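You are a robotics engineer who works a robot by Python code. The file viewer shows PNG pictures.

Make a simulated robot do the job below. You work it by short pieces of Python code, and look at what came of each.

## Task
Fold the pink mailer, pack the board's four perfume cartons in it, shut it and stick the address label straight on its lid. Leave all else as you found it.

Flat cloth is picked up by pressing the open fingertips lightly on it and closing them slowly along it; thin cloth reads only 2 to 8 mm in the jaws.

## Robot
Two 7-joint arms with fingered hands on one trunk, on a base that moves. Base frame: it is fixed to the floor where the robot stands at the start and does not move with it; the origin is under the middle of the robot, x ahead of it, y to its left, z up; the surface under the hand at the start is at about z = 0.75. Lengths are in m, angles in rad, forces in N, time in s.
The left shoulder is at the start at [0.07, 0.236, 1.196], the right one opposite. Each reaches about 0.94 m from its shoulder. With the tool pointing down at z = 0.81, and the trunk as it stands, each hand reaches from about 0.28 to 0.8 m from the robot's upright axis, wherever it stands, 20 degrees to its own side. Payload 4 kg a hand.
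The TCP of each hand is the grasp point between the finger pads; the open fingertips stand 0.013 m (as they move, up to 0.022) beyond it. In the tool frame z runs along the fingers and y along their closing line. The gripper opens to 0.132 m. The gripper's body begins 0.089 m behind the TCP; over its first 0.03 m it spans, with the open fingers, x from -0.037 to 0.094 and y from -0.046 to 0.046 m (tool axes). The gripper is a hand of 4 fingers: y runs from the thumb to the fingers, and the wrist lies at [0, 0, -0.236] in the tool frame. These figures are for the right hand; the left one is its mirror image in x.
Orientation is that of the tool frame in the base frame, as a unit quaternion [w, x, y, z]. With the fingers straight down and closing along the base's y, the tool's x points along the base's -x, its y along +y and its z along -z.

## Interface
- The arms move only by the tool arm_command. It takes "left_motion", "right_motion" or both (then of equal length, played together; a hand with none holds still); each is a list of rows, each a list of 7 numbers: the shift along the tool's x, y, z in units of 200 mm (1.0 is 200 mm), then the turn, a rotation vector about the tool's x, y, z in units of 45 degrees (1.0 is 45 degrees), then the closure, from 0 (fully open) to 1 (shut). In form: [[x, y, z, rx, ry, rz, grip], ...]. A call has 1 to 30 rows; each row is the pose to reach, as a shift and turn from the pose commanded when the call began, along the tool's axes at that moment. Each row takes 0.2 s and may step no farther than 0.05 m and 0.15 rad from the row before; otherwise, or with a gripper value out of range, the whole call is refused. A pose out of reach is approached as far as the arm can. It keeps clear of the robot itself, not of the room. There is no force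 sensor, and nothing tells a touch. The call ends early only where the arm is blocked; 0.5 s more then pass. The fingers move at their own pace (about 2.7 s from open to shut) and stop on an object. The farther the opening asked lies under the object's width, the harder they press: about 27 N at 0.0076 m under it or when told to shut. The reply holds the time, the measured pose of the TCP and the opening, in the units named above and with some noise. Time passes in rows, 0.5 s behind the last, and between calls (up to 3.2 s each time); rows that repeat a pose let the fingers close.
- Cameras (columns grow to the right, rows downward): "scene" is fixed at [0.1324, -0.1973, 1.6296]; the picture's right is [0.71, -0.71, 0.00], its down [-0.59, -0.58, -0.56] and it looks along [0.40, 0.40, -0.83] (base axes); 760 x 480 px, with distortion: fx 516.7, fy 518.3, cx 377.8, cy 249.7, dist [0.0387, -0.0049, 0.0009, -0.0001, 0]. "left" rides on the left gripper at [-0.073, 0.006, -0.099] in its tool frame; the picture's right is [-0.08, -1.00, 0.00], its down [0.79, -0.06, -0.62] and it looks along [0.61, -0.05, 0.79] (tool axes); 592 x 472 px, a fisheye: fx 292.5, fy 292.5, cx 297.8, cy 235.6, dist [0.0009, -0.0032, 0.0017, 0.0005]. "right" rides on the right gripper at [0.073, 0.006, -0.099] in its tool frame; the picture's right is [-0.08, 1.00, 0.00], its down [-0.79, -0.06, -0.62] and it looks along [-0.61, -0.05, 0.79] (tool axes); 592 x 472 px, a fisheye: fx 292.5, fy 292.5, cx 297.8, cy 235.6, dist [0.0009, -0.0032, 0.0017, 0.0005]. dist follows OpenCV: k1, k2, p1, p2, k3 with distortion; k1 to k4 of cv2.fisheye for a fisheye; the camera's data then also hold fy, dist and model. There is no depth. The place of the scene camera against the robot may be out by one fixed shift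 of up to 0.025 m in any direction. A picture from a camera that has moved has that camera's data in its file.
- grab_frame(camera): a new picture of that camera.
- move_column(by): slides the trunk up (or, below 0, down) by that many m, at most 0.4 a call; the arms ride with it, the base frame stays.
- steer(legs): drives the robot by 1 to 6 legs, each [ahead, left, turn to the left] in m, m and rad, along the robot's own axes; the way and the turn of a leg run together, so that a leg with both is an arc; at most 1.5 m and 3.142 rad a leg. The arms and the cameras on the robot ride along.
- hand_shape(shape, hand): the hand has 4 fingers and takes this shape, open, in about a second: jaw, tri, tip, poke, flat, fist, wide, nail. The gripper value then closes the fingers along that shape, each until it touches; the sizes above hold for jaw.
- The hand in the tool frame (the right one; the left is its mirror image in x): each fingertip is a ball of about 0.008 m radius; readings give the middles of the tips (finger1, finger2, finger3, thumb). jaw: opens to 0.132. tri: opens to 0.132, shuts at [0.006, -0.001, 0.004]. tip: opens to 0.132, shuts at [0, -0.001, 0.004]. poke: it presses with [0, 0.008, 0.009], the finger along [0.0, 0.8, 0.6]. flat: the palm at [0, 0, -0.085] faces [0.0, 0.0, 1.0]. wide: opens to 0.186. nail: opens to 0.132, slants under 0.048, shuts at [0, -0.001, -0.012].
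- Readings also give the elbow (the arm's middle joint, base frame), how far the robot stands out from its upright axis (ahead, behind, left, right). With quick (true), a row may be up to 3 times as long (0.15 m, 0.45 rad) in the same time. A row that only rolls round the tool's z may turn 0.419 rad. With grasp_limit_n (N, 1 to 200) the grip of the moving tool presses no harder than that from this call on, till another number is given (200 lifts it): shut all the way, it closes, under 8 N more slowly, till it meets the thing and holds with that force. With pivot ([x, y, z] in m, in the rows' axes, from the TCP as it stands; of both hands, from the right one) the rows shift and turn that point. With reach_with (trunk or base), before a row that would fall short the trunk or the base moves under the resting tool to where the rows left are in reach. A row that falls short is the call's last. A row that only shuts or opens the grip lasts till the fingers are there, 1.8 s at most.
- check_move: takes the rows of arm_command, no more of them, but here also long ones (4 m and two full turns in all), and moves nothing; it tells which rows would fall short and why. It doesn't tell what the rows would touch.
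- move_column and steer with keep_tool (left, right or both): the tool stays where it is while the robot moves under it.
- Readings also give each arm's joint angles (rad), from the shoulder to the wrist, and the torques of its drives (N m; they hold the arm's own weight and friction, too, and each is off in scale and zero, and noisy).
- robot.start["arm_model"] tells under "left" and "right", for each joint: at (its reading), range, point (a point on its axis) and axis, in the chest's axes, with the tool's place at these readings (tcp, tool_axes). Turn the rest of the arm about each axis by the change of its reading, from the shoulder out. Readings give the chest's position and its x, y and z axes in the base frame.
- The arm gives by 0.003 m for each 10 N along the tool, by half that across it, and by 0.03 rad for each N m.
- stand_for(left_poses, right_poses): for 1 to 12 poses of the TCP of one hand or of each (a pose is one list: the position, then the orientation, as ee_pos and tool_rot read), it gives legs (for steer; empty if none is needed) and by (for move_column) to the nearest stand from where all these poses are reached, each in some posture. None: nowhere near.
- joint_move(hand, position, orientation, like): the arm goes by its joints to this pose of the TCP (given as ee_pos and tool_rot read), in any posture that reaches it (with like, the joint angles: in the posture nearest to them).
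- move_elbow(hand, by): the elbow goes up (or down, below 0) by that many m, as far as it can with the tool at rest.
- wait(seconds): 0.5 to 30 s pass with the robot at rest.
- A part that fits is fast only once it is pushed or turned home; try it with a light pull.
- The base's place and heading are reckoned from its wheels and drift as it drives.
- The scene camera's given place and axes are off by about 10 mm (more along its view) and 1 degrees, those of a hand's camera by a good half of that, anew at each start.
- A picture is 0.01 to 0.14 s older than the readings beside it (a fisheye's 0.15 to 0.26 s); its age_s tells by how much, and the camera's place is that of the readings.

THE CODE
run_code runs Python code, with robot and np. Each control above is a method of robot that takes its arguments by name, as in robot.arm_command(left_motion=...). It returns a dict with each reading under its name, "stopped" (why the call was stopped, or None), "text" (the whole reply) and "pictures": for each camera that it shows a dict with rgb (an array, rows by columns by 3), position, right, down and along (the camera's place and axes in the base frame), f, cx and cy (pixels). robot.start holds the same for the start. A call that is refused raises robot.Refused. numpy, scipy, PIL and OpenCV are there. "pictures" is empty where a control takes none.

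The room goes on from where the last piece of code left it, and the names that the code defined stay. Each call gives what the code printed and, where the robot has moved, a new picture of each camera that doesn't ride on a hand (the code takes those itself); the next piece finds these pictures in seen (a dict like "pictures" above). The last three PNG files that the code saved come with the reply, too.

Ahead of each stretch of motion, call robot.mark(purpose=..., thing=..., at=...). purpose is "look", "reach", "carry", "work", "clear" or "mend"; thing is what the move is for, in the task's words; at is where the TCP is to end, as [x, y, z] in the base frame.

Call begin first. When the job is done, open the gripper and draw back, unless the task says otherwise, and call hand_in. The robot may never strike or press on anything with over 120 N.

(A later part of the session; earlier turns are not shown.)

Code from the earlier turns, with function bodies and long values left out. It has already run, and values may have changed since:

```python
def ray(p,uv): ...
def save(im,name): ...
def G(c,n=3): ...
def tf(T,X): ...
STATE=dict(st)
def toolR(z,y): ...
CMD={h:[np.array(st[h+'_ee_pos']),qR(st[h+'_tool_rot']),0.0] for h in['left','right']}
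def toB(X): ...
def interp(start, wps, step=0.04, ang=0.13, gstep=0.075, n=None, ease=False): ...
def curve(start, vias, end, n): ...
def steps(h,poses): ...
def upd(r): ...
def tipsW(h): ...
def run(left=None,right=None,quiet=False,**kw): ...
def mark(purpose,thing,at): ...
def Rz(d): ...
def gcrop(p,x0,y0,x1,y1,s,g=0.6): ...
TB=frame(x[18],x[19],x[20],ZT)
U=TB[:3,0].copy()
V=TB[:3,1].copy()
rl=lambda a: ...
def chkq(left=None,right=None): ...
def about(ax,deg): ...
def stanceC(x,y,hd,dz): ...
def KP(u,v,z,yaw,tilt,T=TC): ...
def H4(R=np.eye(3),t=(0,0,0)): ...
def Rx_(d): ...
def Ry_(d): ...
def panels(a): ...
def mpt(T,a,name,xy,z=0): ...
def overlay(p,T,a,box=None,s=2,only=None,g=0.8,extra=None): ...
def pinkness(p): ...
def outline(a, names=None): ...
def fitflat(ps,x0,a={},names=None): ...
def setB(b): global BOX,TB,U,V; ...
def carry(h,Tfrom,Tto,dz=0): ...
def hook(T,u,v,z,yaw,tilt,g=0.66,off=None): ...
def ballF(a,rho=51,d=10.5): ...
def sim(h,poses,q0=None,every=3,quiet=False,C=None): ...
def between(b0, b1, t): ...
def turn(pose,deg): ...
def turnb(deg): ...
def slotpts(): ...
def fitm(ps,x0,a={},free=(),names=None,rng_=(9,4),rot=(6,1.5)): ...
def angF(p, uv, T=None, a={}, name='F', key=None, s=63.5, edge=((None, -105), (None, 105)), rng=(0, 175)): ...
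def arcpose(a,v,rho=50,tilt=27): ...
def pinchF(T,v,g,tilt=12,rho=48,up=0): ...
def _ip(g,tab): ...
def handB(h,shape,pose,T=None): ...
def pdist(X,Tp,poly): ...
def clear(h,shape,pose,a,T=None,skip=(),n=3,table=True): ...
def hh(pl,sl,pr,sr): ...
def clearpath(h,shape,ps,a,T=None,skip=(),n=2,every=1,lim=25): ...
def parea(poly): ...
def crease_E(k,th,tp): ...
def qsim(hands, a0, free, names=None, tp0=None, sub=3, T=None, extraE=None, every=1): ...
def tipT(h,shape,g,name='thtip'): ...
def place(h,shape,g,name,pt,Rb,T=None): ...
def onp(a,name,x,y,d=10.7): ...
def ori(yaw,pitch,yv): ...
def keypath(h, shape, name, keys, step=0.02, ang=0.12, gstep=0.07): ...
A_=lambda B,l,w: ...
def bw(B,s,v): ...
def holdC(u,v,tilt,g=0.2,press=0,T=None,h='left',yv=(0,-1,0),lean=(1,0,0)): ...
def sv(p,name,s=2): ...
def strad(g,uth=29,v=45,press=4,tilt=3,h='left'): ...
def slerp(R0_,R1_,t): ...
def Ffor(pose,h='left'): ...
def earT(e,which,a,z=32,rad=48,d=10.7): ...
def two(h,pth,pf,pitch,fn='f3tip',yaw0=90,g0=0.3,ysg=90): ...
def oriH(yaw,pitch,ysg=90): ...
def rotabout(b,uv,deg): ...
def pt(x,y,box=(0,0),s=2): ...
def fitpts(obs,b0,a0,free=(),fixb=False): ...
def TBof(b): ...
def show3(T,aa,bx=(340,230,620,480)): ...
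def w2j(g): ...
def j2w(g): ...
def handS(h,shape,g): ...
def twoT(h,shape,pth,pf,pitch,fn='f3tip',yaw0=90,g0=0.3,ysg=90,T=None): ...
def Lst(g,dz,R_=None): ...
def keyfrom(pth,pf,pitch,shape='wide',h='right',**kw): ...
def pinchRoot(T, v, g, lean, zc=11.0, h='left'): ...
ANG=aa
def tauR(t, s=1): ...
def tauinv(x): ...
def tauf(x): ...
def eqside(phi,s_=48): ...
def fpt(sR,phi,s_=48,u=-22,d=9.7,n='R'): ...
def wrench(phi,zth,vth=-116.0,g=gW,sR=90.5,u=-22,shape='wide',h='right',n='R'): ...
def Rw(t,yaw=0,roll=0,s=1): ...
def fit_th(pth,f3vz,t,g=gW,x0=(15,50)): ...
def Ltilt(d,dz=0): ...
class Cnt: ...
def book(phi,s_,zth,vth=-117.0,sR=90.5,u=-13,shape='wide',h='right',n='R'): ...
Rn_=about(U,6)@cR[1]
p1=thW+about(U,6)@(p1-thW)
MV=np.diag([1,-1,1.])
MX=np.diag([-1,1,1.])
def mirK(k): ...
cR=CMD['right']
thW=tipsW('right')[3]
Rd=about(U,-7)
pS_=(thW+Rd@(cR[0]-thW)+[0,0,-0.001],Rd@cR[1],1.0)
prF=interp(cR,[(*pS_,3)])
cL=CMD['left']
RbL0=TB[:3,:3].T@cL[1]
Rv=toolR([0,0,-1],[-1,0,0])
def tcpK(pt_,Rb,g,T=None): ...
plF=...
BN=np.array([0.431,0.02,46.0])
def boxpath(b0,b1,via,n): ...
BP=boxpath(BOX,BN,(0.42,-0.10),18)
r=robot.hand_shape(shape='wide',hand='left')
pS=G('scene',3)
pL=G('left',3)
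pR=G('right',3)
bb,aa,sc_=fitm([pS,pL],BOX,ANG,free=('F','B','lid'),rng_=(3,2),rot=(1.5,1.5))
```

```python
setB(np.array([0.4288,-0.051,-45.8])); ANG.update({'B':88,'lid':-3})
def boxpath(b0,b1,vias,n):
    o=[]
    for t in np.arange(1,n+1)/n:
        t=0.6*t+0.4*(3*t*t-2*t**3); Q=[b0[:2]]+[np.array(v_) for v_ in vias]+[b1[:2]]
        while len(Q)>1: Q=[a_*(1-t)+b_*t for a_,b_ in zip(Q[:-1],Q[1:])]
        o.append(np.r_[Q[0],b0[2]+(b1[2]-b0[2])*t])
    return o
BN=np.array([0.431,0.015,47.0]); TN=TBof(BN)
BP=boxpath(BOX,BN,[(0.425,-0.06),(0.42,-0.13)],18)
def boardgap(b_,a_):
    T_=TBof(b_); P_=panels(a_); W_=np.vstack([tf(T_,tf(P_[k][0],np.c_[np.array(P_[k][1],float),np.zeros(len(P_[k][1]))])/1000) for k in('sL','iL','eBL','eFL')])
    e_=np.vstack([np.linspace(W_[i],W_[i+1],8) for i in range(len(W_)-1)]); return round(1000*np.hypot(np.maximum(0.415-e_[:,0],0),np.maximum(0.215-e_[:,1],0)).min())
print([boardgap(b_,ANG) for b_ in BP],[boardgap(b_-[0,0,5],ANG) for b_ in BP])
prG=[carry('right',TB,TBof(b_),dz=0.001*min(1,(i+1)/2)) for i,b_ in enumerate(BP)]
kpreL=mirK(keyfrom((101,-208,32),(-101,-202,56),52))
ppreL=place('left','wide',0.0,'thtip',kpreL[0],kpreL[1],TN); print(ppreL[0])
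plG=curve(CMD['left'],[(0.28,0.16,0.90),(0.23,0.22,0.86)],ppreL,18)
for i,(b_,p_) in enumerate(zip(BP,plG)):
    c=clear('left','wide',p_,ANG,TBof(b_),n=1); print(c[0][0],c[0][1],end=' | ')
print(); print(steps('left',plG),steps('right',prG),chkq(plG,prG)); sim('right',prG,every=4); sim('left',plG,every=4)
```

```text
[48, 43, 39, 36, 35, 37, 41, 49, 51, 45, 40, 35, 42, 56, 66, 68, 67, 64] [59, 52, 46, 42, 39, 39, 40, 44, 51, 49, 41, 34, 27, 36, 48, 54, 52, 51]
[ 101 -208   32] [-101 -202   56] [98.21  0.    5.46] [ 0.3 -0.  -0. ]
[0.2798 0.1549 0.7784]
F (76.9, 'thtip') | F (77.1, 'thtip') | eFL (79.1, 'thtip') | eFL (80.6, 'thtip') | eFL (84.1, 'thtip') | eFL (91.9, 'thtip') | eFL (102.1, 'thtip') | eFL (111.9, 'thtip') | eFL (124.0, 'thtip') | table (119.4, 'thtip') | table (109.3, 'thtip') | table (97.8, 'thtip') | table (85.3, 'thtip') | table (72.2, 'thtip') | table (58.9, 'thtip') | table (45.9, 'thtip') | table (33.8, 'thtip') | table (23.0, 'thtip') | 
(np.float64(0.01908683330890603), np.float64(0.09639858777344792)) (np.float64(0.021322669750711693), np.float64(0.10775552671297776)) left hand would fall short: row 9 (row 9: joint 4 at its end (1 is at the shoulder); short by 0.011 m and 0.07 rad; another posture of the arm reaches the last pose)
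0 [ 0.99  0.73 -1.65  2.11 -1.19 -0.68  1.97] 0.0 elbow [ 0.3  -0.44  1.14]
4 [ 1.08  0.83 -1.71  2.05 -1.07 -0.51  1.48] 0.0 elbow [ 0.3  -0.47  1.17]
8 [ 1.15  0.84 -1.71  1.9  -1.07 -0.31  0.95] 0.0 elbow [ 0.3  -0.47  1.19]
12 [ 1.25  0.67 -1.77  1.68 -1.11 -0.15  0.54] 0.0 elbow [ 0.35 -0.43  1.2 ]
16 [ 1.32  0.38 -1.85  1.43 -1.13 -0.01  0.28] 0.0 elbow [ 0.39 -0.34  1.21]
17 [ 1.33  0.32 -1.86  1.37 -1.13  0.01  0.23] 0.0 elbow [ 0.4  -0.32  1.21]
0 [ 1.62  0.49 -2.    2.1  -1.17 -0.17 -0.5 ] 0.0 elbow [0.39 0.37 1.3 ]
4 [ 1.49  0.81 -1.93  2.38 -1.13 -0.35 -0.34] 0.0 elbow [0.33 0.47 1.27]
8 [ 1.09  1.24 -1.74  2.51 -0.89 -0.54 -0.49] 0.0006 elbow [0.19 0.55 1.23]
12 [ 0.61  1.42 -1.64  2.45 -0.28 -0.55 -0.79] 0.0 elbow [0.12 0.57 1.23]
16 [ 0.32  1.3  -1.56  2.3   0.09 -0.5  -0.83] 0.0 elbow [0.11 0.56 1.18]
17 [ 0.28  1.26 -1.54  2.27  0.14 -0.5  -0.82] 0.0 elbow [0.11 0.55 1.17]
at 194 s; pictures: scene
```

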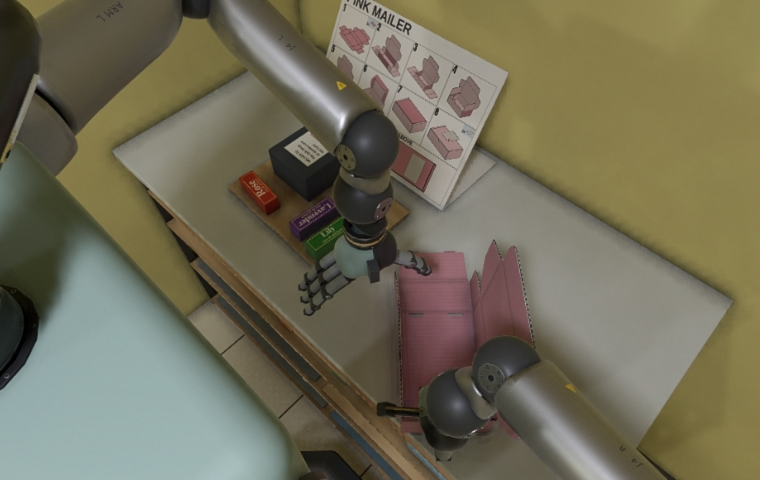

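```python
plG=curve(CMD['left'],[(0.335,0.15,0.865),(0.28,0.185,0.82)],ppreL,18)
print([clear('left','wide',p_,ANG,TBof(b_),n=1)[0][1][0] for b_,p_ in zip(BP,plG)])
t_=chkq(plG,prG); print(t_)
if t_.startswith('every'):
    mark('carry','pink mailer: turn so that its left side overhangs',prG[-1][0])
    run(plG,prG)
    pS=G('scene',3); pL=G('left',3); pR=G('right',3)
    bb,aa,sc_=fitm([pS,pL],BN-[0,0,2],ANG,free=(),rng_=(9,4),rot=(6,1.5)); print(bb,aa)
    show3(TBof(bb),aa,(260,180,540,460))
```

```text
[76.3, 75.3, 72.6, 70.3, 71.3, 77.1, 84.8, 95.0, 98.5, 91.6, 82.7, 73.4, 63.9, 54.6, 45.5, 37.1, 29.5, 23.0]
every row is in reach
["left joints allow a turn about the tool's z of: [2.269, -3.665]", "right joints allow a turn about the tool's z of: [2.967, -3.665]"]
t 199.0
left B [-251.4   37.2   27.4] dev [0.1 0.5 0.9] rot dev [-0.1 -0.  -0.3] w 0.1861 g 0.0
   tips [[-280.0, -63.9, 28.9], [-261.6, -64.0, 43.9], [-244.3, -63.0, 57.9], [-259.2, 138.4, 33.7]]
   q [0.82, 1.204, -2.176, 2.274, 0.325, -0.515, -0.764] tau [4.33, 5.35, 1.25, 6.37, 0.8, 0.46, 0.07]
right B [58.5 40.6 32.2] dev [-0.5 -1.5 -0.3] rot dev [ 0.  -0.2 -0.4] w 0.0118 g 1.0
   tips [[50.2, 17.3, 30.8], [48.4, 40.2, 30.6], [47.2, 63.1, 29.1], [69.3, 40.7, 28.8]]
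   q [1.21, 0.353, -1.646, 1.36, -1.269, -0.124, 0.162] tau [21.69, 0.22, 7.76, 1.55, 0.23, 0.33, 0.13]
[ 0.4294  0.0181 46.7622] {'F': 89, 'B': 88, 'lid': -3, 'eBR': 90, 'eFR': 90, 'wR': -13, 'sR': 90, 'rR': 90, 'iR': 90}
at 199 s; pictures: scene, S.png, L.png, R.png
```

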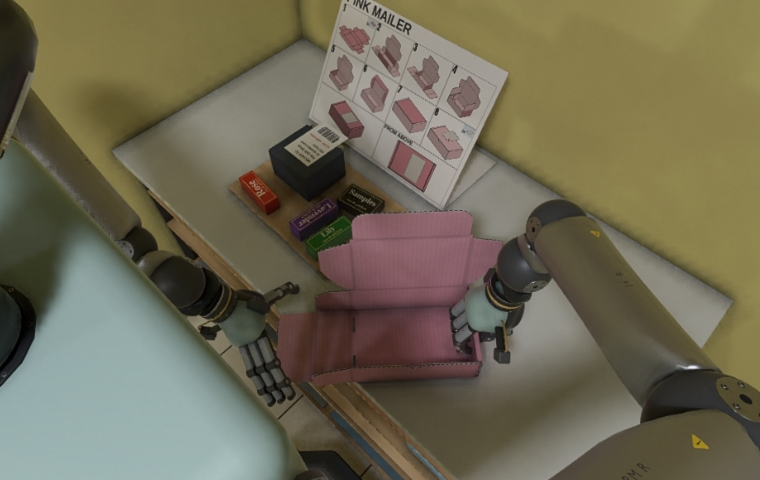

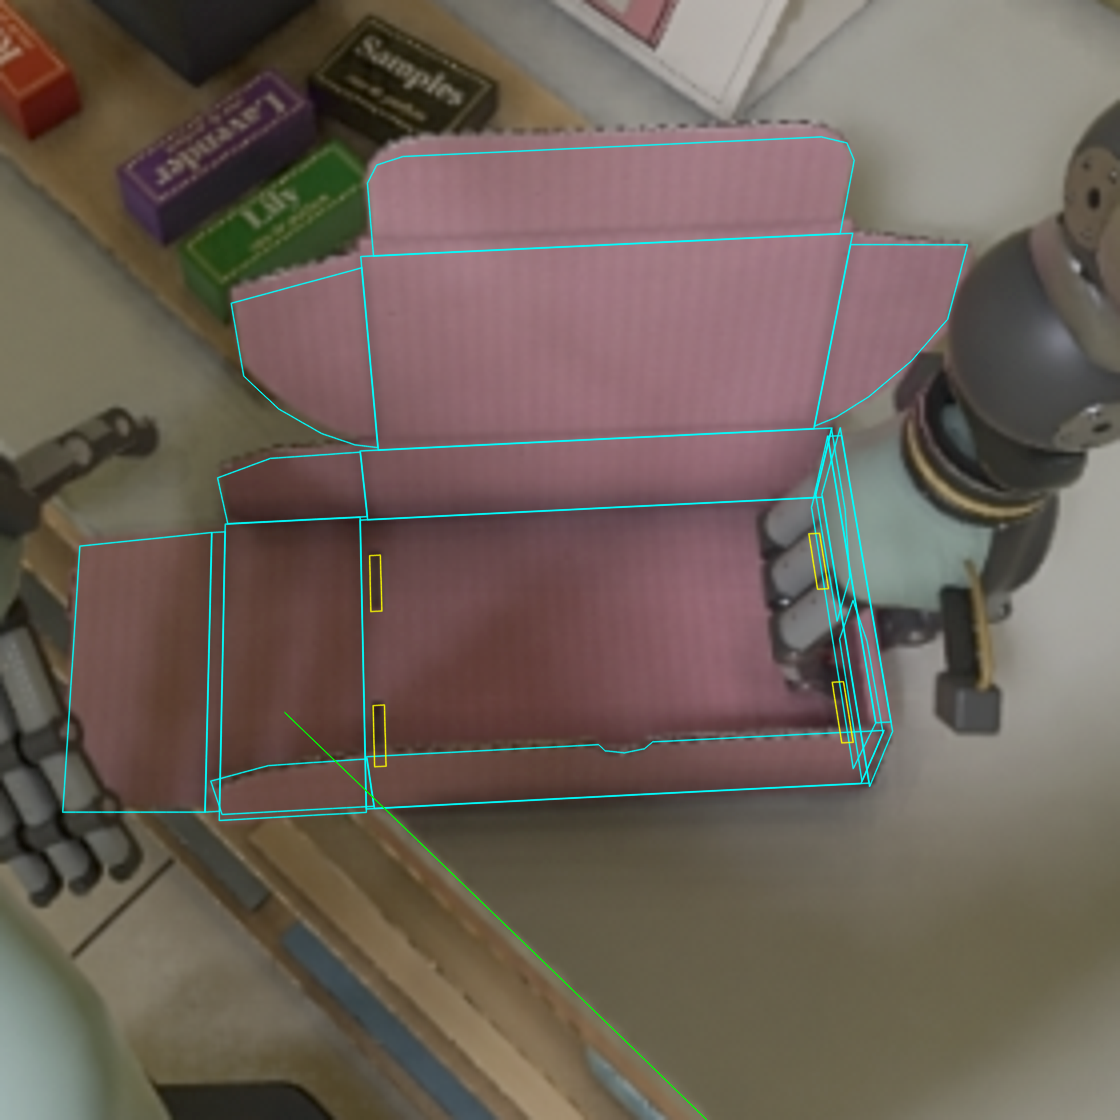

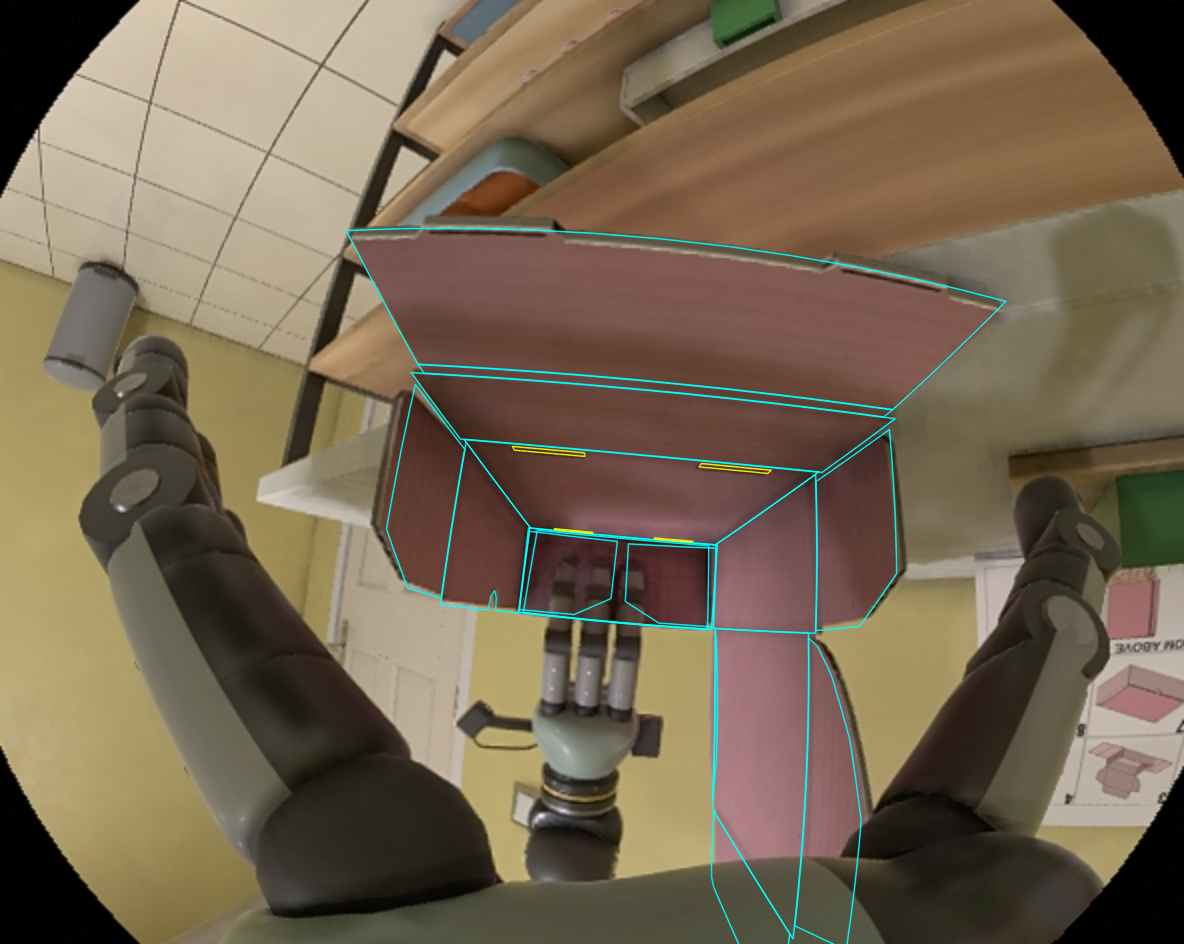

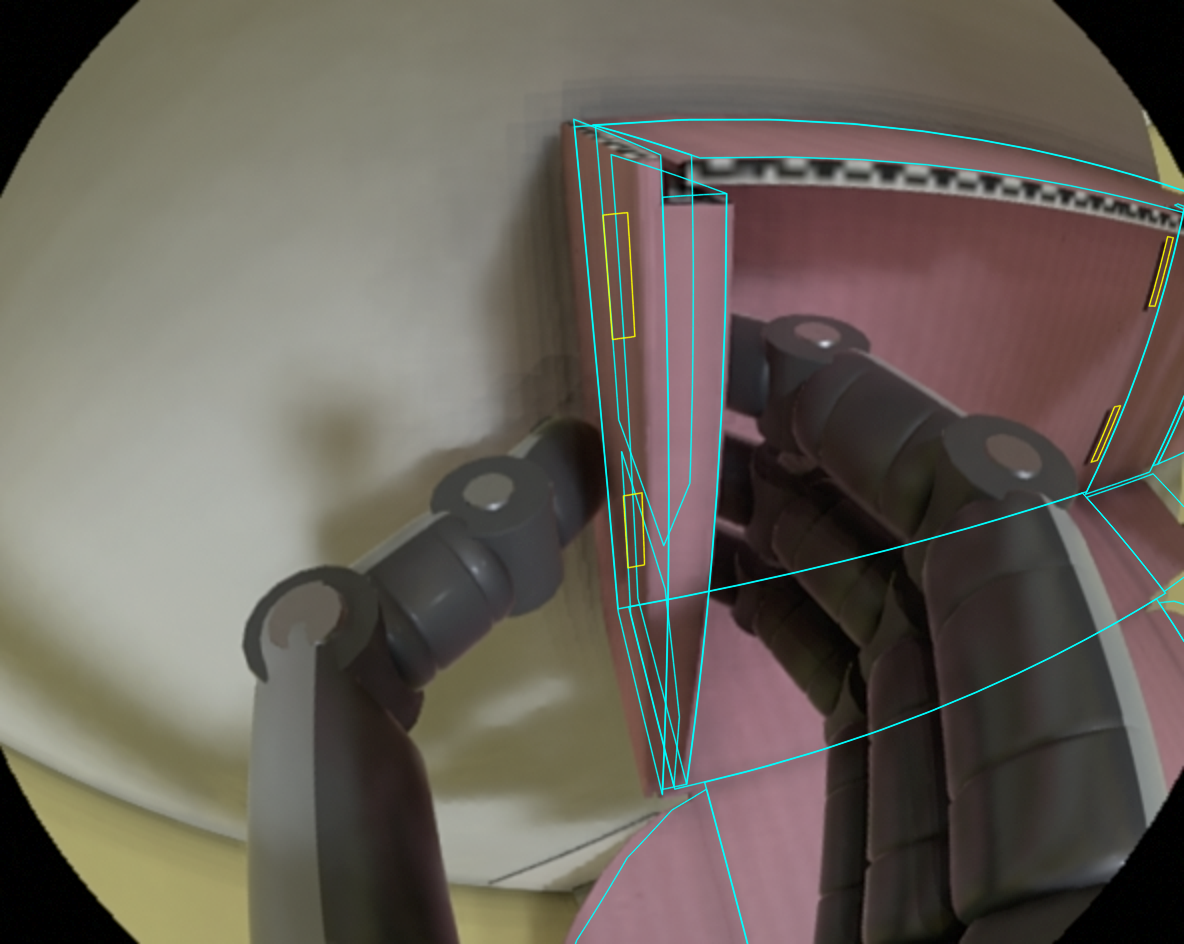

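```python
setB(bb); ANG.update({'B':87,'F':88,'eFL':-1,'eBL':0}); 
thR0=toB(CMD['right'][0]+CMD['right'][1]@tipT('right','wide',1.0)); RbR0=TB[:3,:3].T@CMD['right'][1]; print(thR0,toB(tipsW('right')))
prH=keypath('right','wide','thtip',[(thR0,RbR0,1.0),((-10,-117,29),RbR0,0.93,2),((-10,-118.5,29),tauR(7),0.80,3)])[1:]
def keyL(pth,pf,pitch): return mirK(keyfrom(pth,pf,pitch))
thL0=toB(CMD['left'][0]+CMD['left'][1]@tipT('left','wide',0.0)); RbL0=TB[:3,:3].T@CMD['left'][1]
KL=[(thL0,RbL0,0.0),(*keyL((100,-165,27),(-101,-160,45),50),2),(*keyL((100,-148,25),(-101,-144,44),50),2)]
plH=keypath('left','wide','thtip',KL)[1:]
clearpath('left','wide',plH,ANG,n=3,lim=12)
Am={'F':88,'B':88}
KL2=[KL[-1][:3]]
for e,rd,pt_ in ((15,42,50),(35,41,49),(55,40,47),(72,39,45),(90,39,44)):
    KL2.append(keyL(earT(e,'eBR',Am,z=26,rad=rd),earT(e,'eFR',Am,z=45,rad=rd-4,d=9.7),pt_))
pl2=keypath('left','wide','thtip',KL2,gstep=0.03)[1:]; print(len(pl2))
o,tp=qsim([('left','wide',plH[-1:]+pl2)],ANG,['eFL','eBL'],names=['eFL','eBL','wL'],every=3)
```

```text
[ -11.3008 -116.9001   26.8228] [[ -35.703   -97.8634   30.808 ]
 [ -12.698   -97.0378   30.5654]
 [  10.2032  -96.9154   29.0879]
 [ -13.2146 -117.9258   28.753 ]]
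[ 100 -165   27] [-101 -160   45] [95.8   0.01  2.28] [ 0. -0. -0.]
[ 100 -148   25] [-101 -144   44] [96.43  0.01  2.72] [ 0. -0. -0.]
  2 [('eFL', 5.5, 'f3M'), ('eBL', 6.0, 'thM'), ('table', 18.0, 'thtip')]
  3 [('eBL', -0.7, 'thM'), ('eFL', 2.0, 'f3M'), ('table', 17.0, 'thtip')]
  4 [('eBL', -2.9, 'thM'), ('eFL', -1.7, 'f2M'), ('table', 16.0, 'thtip')]
[  69. -148.   26.] [ -70. -144.   45.] [98.3   0.35  3.22] [-0.  0. -0.]
[  55. -145.   26.] [ -57. -141.   45.] [100.04   0.49   3.68] [ 0. -0.  0.]
[  43. -137.   26.] [ -47. -134.   45.] [102.39   0.62   4.08] [-0.  0. -0.]
[  36. -127.   26.] [ -40. -125.   45.] [104.55   0.69   4.23] [-0. -0.  0.]
[  31. -116.   26.] [ -35. -115.   45.] [107.49   0.74   4.63] [ 0. -0.  0.]
27
0 {'eFL': 1, 'eBL': 6} [('L.thM', 'eBL', [68, -52, -8], 0.1)]
3 {'eFL': 3, 'eBL': 6} [('L.f2M', 'eFL', [70, 46, -10], 0.1), ('L.thM', 'eBL', [63, -47, -11], 0.1)]
6 {'eFL': 6, 'eBL': 9} [('L.f2M', 'eFL', [72, 47, -9], 0.1), ('L.thM', 'eBL', [64, -49, -11], 0.1)]
9 {'eFL': 10, 'eBL': 12} [('L.f2M', 'eFL', [73, 48, -7], 0.1), ('L.f3D', 'eFL', [47, 53, -10], 0.1), ('L.thM', 'eBL', [65, -50, -10], 0.2)]
12 {'eFL': 18, 'eBL': 15} [('L.f3D', 'eFL', [46, 53, -10], 0.3), ('L.thtip', 'eBL', [42, -24, -11], 0.3)]
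15 {'eFL': 27, 'eBL': 27} [('L.f3tip', 'eFL', [37, 43, -10], 0.6), ('L.thtip', 'eBL', [41, -24, -11], 0.6)]
18 {'eFL': 38, 'eBL': 39} [('L.f3tip', 'eFL', [37, 43, -9], 0.7), ('L.thtip', 'eBL', [41, -23, -10], 0.7)]
21 {'eFL': 50, 'eBL': 51} [('L.f3tip', 'eFL', [36, 43, -9], 0.8), ('L.thtip', 'eBL', [40, -23, -10], 0.7)]
24 {'eFL': 66, 'eBL': 66} [('L.f3tip', 'eFL', [35, 42, -9], 1.0), ('L.thtip', 'eBL', [39, -23, -10], 0.9)]
27 {'eFL': 89, 'eBL': 89} [('L.f3tip', 'eFL', [35, 42, -9], 1.2), ('L.thtip', 'eBL', [40, -22, -10], 1.0)]
at 199 s; pictures: none, as the robot has not moved
```

```python
plH=keypath('left','wide','thtip',KL[:2])[1:]; plH=interp(CMD['left'],[(*plH[-1],5)])
mark('work','pink mailer: check that the right tabs hold',prH[-1][0])
run(plH,prH)
G('scene',2); pS=G('scene',2); pL=G('left',3); pR=G('right',3)
save(overlay(pR,TB,ANG,None,2,only=['F']),'/tmp/R.png'); save(gcrop(pL,120,100,480,340,3,0.6),'/tmp/L.png')
```

```text
["left joints allow a turn about the tool's z of: [2.269, -3.84]", "right joints allow a turn about the tool's z of: [2.793, -3.665]"]
t 200.5
left B [ -0.5 163.4  18.9] dev [ 0.4  0.2 -0. ] rot dev [0.2 0.2 0.1] w 0.1844 g 0.008
   tips [[-100.2, 196.4, 16.4], [-99.2, 176.7, 30.2], [-101.8, 161.7, 46.6], [102.6, 166.8, 27.9]]
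   q [0.812, 1.101, -2.131, 2.217, 0.346, -0.56, -0.749] tau [5.98, 4.62, 1.71, 6.69, 0.93, 0.29, -0.03]
right B [-11.6 -91.3  35.2] dev [-1.6 -0.  -0.2] rot dev [ 0.1 -0.2  0.1] w 0.0382 g 0.8
   tips [[-34.7, -64.5, 33.7], [-11.4, -65.3, 33.1], [11.3, -64.6, 33.4], [-11.2, -117.6, 28.8]]
   q [1.208, 0.339, -1.653, 1.426, -1.279, -0.188, 0.232] tau [20.98, -0.27, 8.79, 2.11, 0.22, 0.27, -0.06]
at 201 s; pictures: scene, R.png, L.png
```

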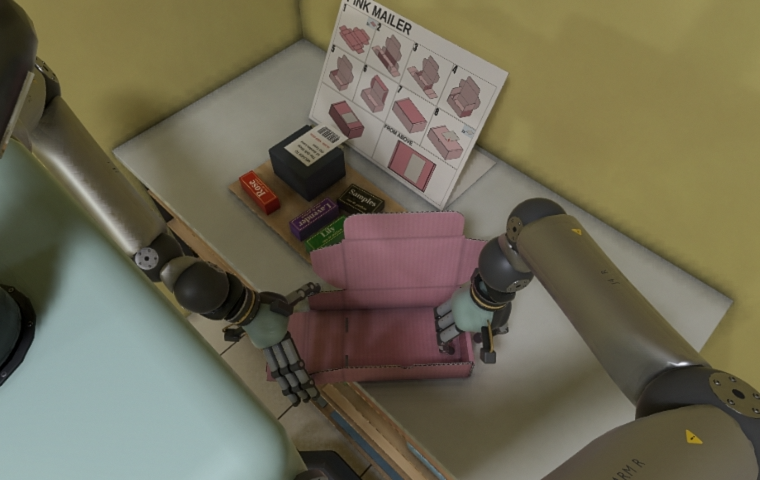

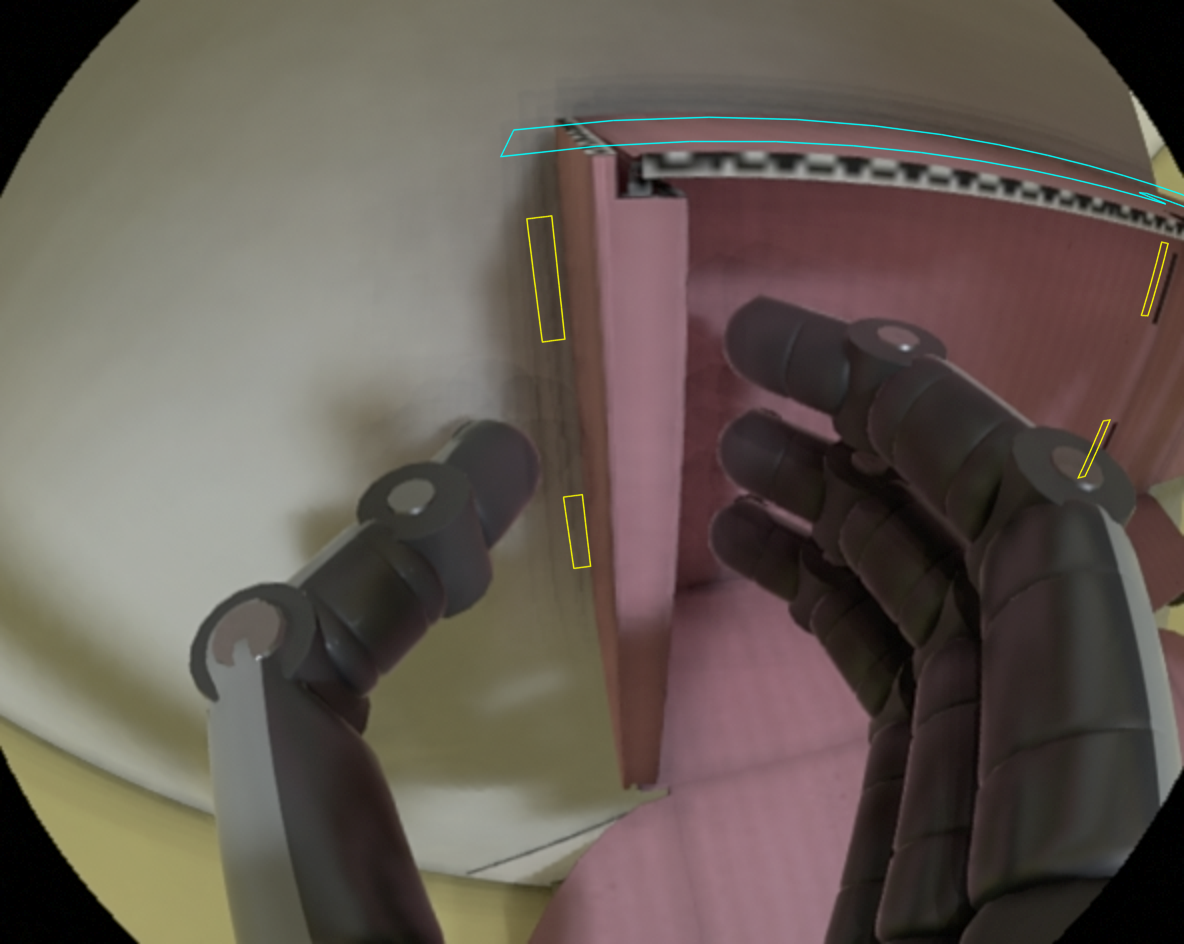

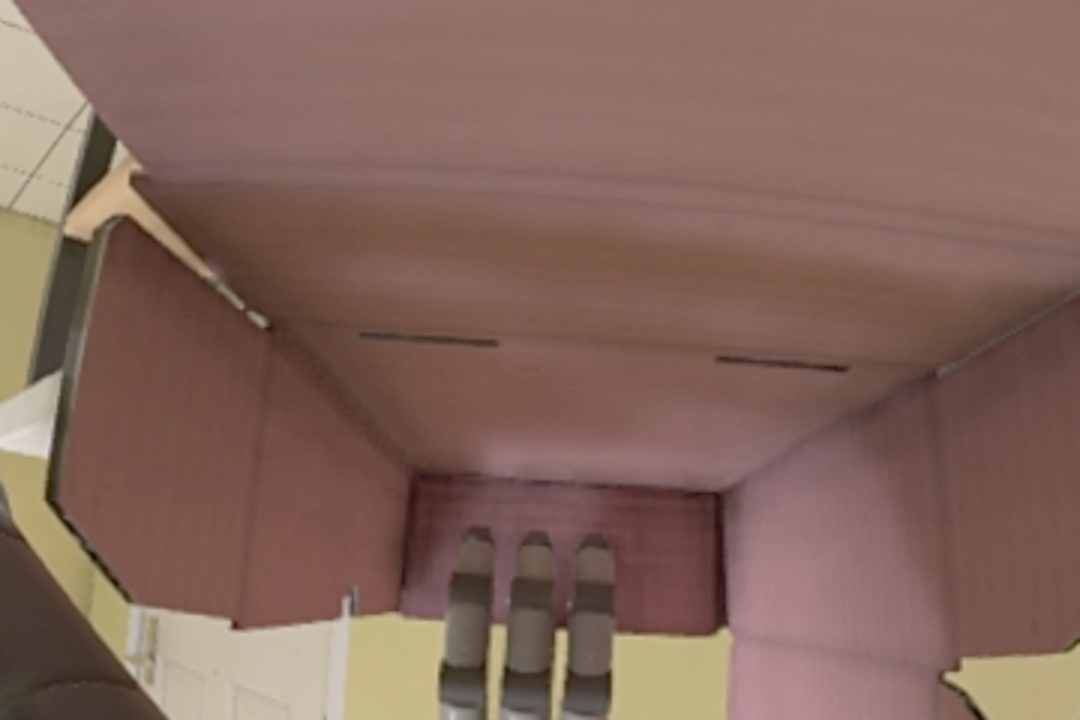

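```python
bx=(120,100)
b0=BOX.copy(); b0[:2]+=0.014*V[:2]
obs=[(pL,pt(430,339,bx,3),'base',(-36.5,102)),(pL,pt(782,363,bx,3),'base',(36.5,102)),(pL,pt(416,475,bx,3),'base',(-69,-100.6)),(pL,pt(722,492,bx,3),'base',(69,-100.6)),(pL,pt(234,629,bx,3),'F',(63.5,-105)),(pR,pt(1165,288),'base',(-36.5,102))]
b1,aa=fitpts(obs,b0,ANG); print(b1)
bb,aa,sc_=fitm([pS,pL],b1,ANG,free=(),rng_=(3,2),rot=(1.5,1.5)); print(bb)
T_=TBof(bb)
def onpanel(p,uv,T,a,n,d=0):
    Tp=panels(a)[n][0]; o=(p['position']-T[:3,3])@T[:3,:3]*1000; dd=ray(p,uv)[0]@T[:3,:3]; o=(o-Tp[:3,3])@Tp[:3,:3]; dd=dd@Tp[:3,:3]; return np.round((o+dd*(d-o[2])/dd[2])[:2],1)
for uv in ((272,330),(200,275),(127,216),(105,225),(58,497),(132,603),(236,621)): print(uv,onpanel(pL,pt(*uv,bx,3),T_,{**ANG,'eFL':-2.5},'eFL'))
show3(T_,ANG,(260,180,540,460))
```

```text
res [1.4 1.5 2.5 2.5 2.6 1.4]
[ 0.4243  0.023  45.933 ]
[ 0.4207  0.0264 46.0018]
(272, 330) [-2.   0.3]
(200, 275) [34.7  2.2]
(127, 216) [61.   3.3]
(105, 225) [65.8  6.8]
(58, 497) [63.4 42.9]
(132, 603) [38.9 56.2]
(236, 621) [-5.9 59.3]
at 201 s; pictures: S.png, L.png, R.png
```

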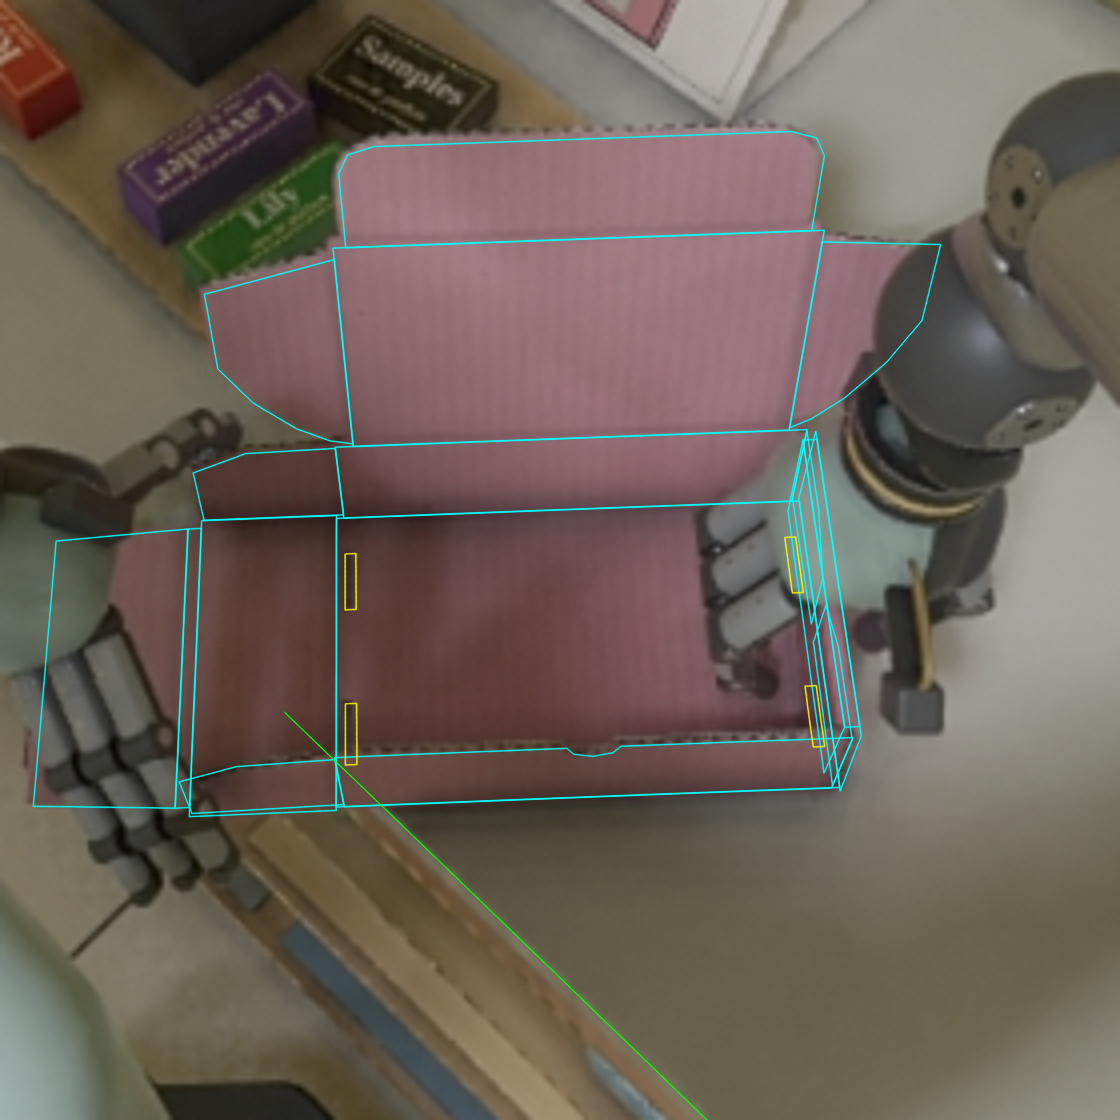

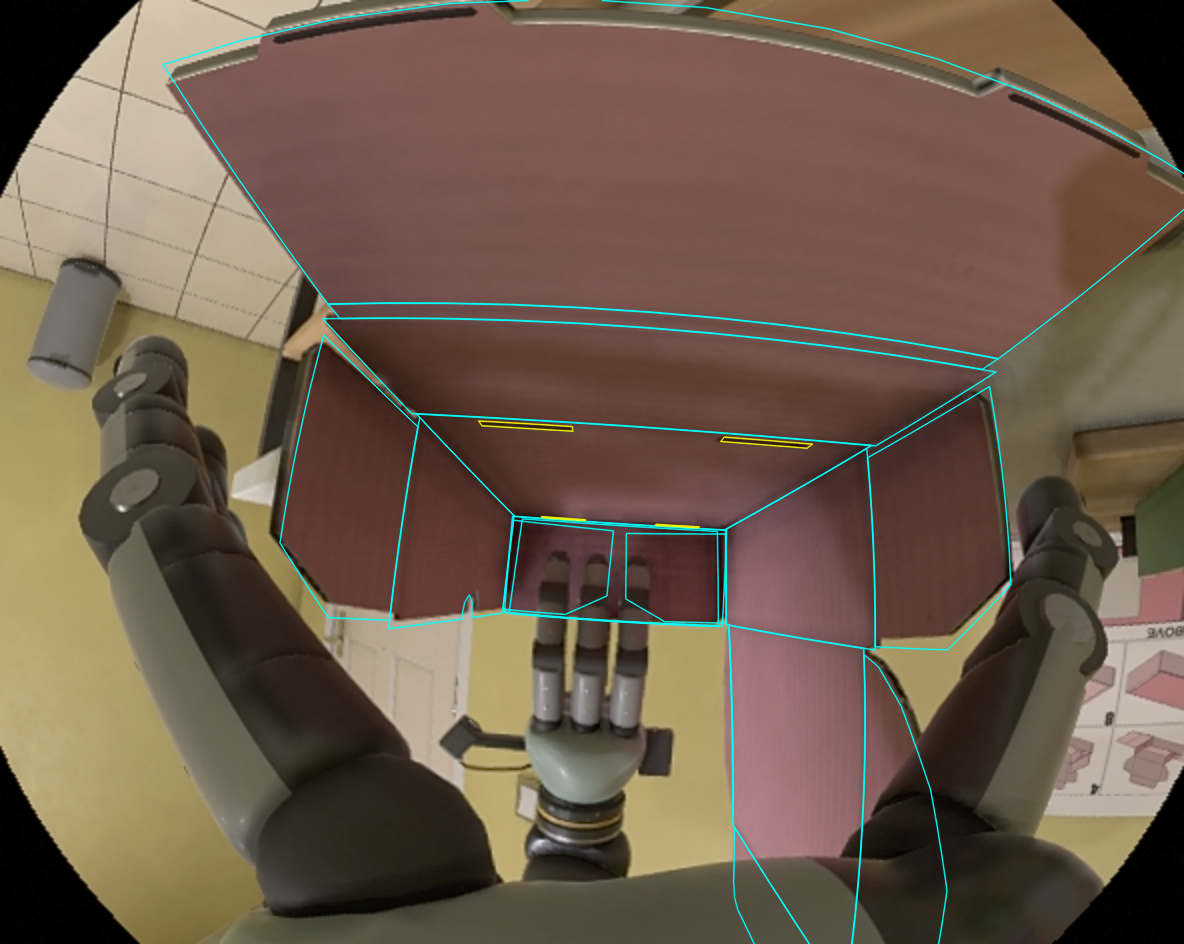

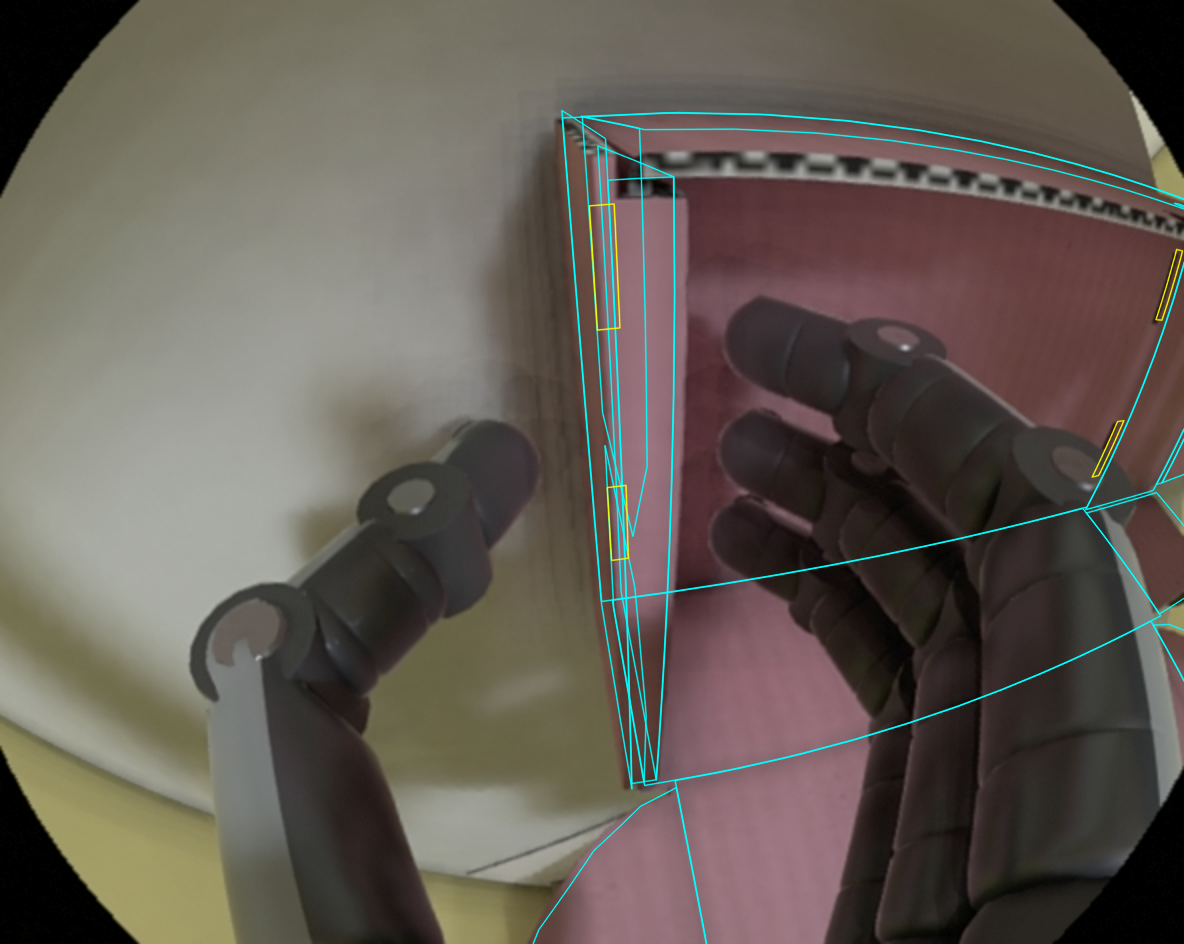

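```python
setB(np.array([0.4212,0.0262,46.0])); ANG.update({'B':86,'lid':-2})
gS=j2w(0.1)
f2R0=toB(CMD['right'][0]+CMD['right'][1]@tipT('right','wide',CMD['right'][2],'f2tip')); RbR0=TB[:3,:3].T@CMD['right'][1]; print(f2R0,toB(CMD['right'][0]))
prH=keypath('right','wide','f2tip',[(f2R0,RbR0,CMD['right'][2]),((-10,-22,24),tauR(1),gS,7),((-10,-12,14),tauR(-3),gS,2),((-10,-12,3.7),tauR(-3),gS,2)])[1:]
clearpath('right','wide',prH,ANG,n=3,lim=12,every=2)
thL0=toB(CMD['left'][0]+CMD['left'][1]@tipT('left','wide',CMD['left'][2])); RbL0=TB[:3,:3].T@CMD['left'][1]; print(thL0)
KL2=[(thL0,RbL0,CMD['left'][2])]
for e,rd,pt_,n_ in ((15,44,50,9),(35,41,49,6),(55,40,47,6)):
    KL2.append((*keyL(earT(e,'eBR',Am,z=26,rad=rd),earT(e,'eFR',Am,z=45,rad=rd-4,d=9.7),pt_),n_))
plH=[CMD['left']]*8+keypath('left','wide','thtip',KL2)[1:]
print(len(plH),hh(plH,'wide',prH,'wide')); t_=chkq(plH,prH); print(t_)
if t_.startswith('every'):
    mark('work','pink mailer: fold left ears in',plH[-1][0])
    run(plH,prH); print(np.round(np.array(STATE['left_fingertips'])*1000,1),tipT('left','wide',CMD['left'][2]))
    G('scene',3); pS=G('scene',2); pL=G('left',2); pR=G('right',2)
    show3(TB,{**ANG,'eFL':55,'eBL':55},(260,180,540,460))
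```

```text
[ -9.2993 -75.6731  33.7336] [  -8.9375 -102.8683   35.4317]
  8 [('base', 4.3, 'f1tip'), ('table', 6.0, 'f1tip'), ('sR', 11.4, 'thP')]
  10 [('base', -6.0, 'f1tip'), ('table', -4.3, 'f1tip'), ('sR', 6.1, 'thP')]
[ 97.6441 154.8045  27.    ]
[  69. -150.   26.] [ -70. -146.   45.] [98.36  0.35  3.24] [0. 0. 0.]
[  55. -145.   26.] [ -57. -141.   45.] [100.04   0.49   3.68] [ 0. -0. -0.]
[  43. -137.   26.] [ -47. -134.   45.] [102.39   0.62   4.08] [ 0. -0. -0.]
29 (133.2, 28, 'f3tip', 'f1M')
every row is in reach
["left joints allow a turn about the tool's z of: [2.269, -3.84]", "right joints allow a turn about the tool's z of: [2.618, -3.84]"]
t 206.8
left B [ -1.2 147.9  31.1] dev [-0.5  1.4  0.2] rot dev [ 0.1  0.2 -0.2] w 0.0575 g 0.617
   tips [[-15.7, 165.0, 13.1], [-27.0, 149.9, 30.4], [-34.7, 132.8, 44.9], [42.5, 136.8, 25.5]]
   q [0.869, 1.152, -2.117, 2.208, 0.232, -0.41, -0.744] tau [7.64, 4.53, 3.63, 6.73, 1.25, 0.47, 0.04]
right B [-11.4 -80.1  16.3] dev [-1.4 -1.   4.1] rot dev [ 0.8  0.1 -0.1] w 0.1192 g 0.361
   tips [[-34.4, -13.7, 8.7], [-11.4, -13.3, 8.5], [11.5, -12.1, 8.7], [-11.0, -149.4, 14.7]]
   q [1.234, 0.237, -1.789, 1.482, -1.26, -0.335, 0.433] tau [16.84, -0.77, 6.48, 2.0, 0.44, 0.27, -0.07]
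[[-23.4  16.2   4. ]
 [  0.3  25.7   3.1]
 [ 23.3  31.2   4.9]
 [  0.5 -45.1   4.9]] [-0.     -0.0451  0.0037]
at 207 s; pictures: scene, S.png, L.png, R.png
```

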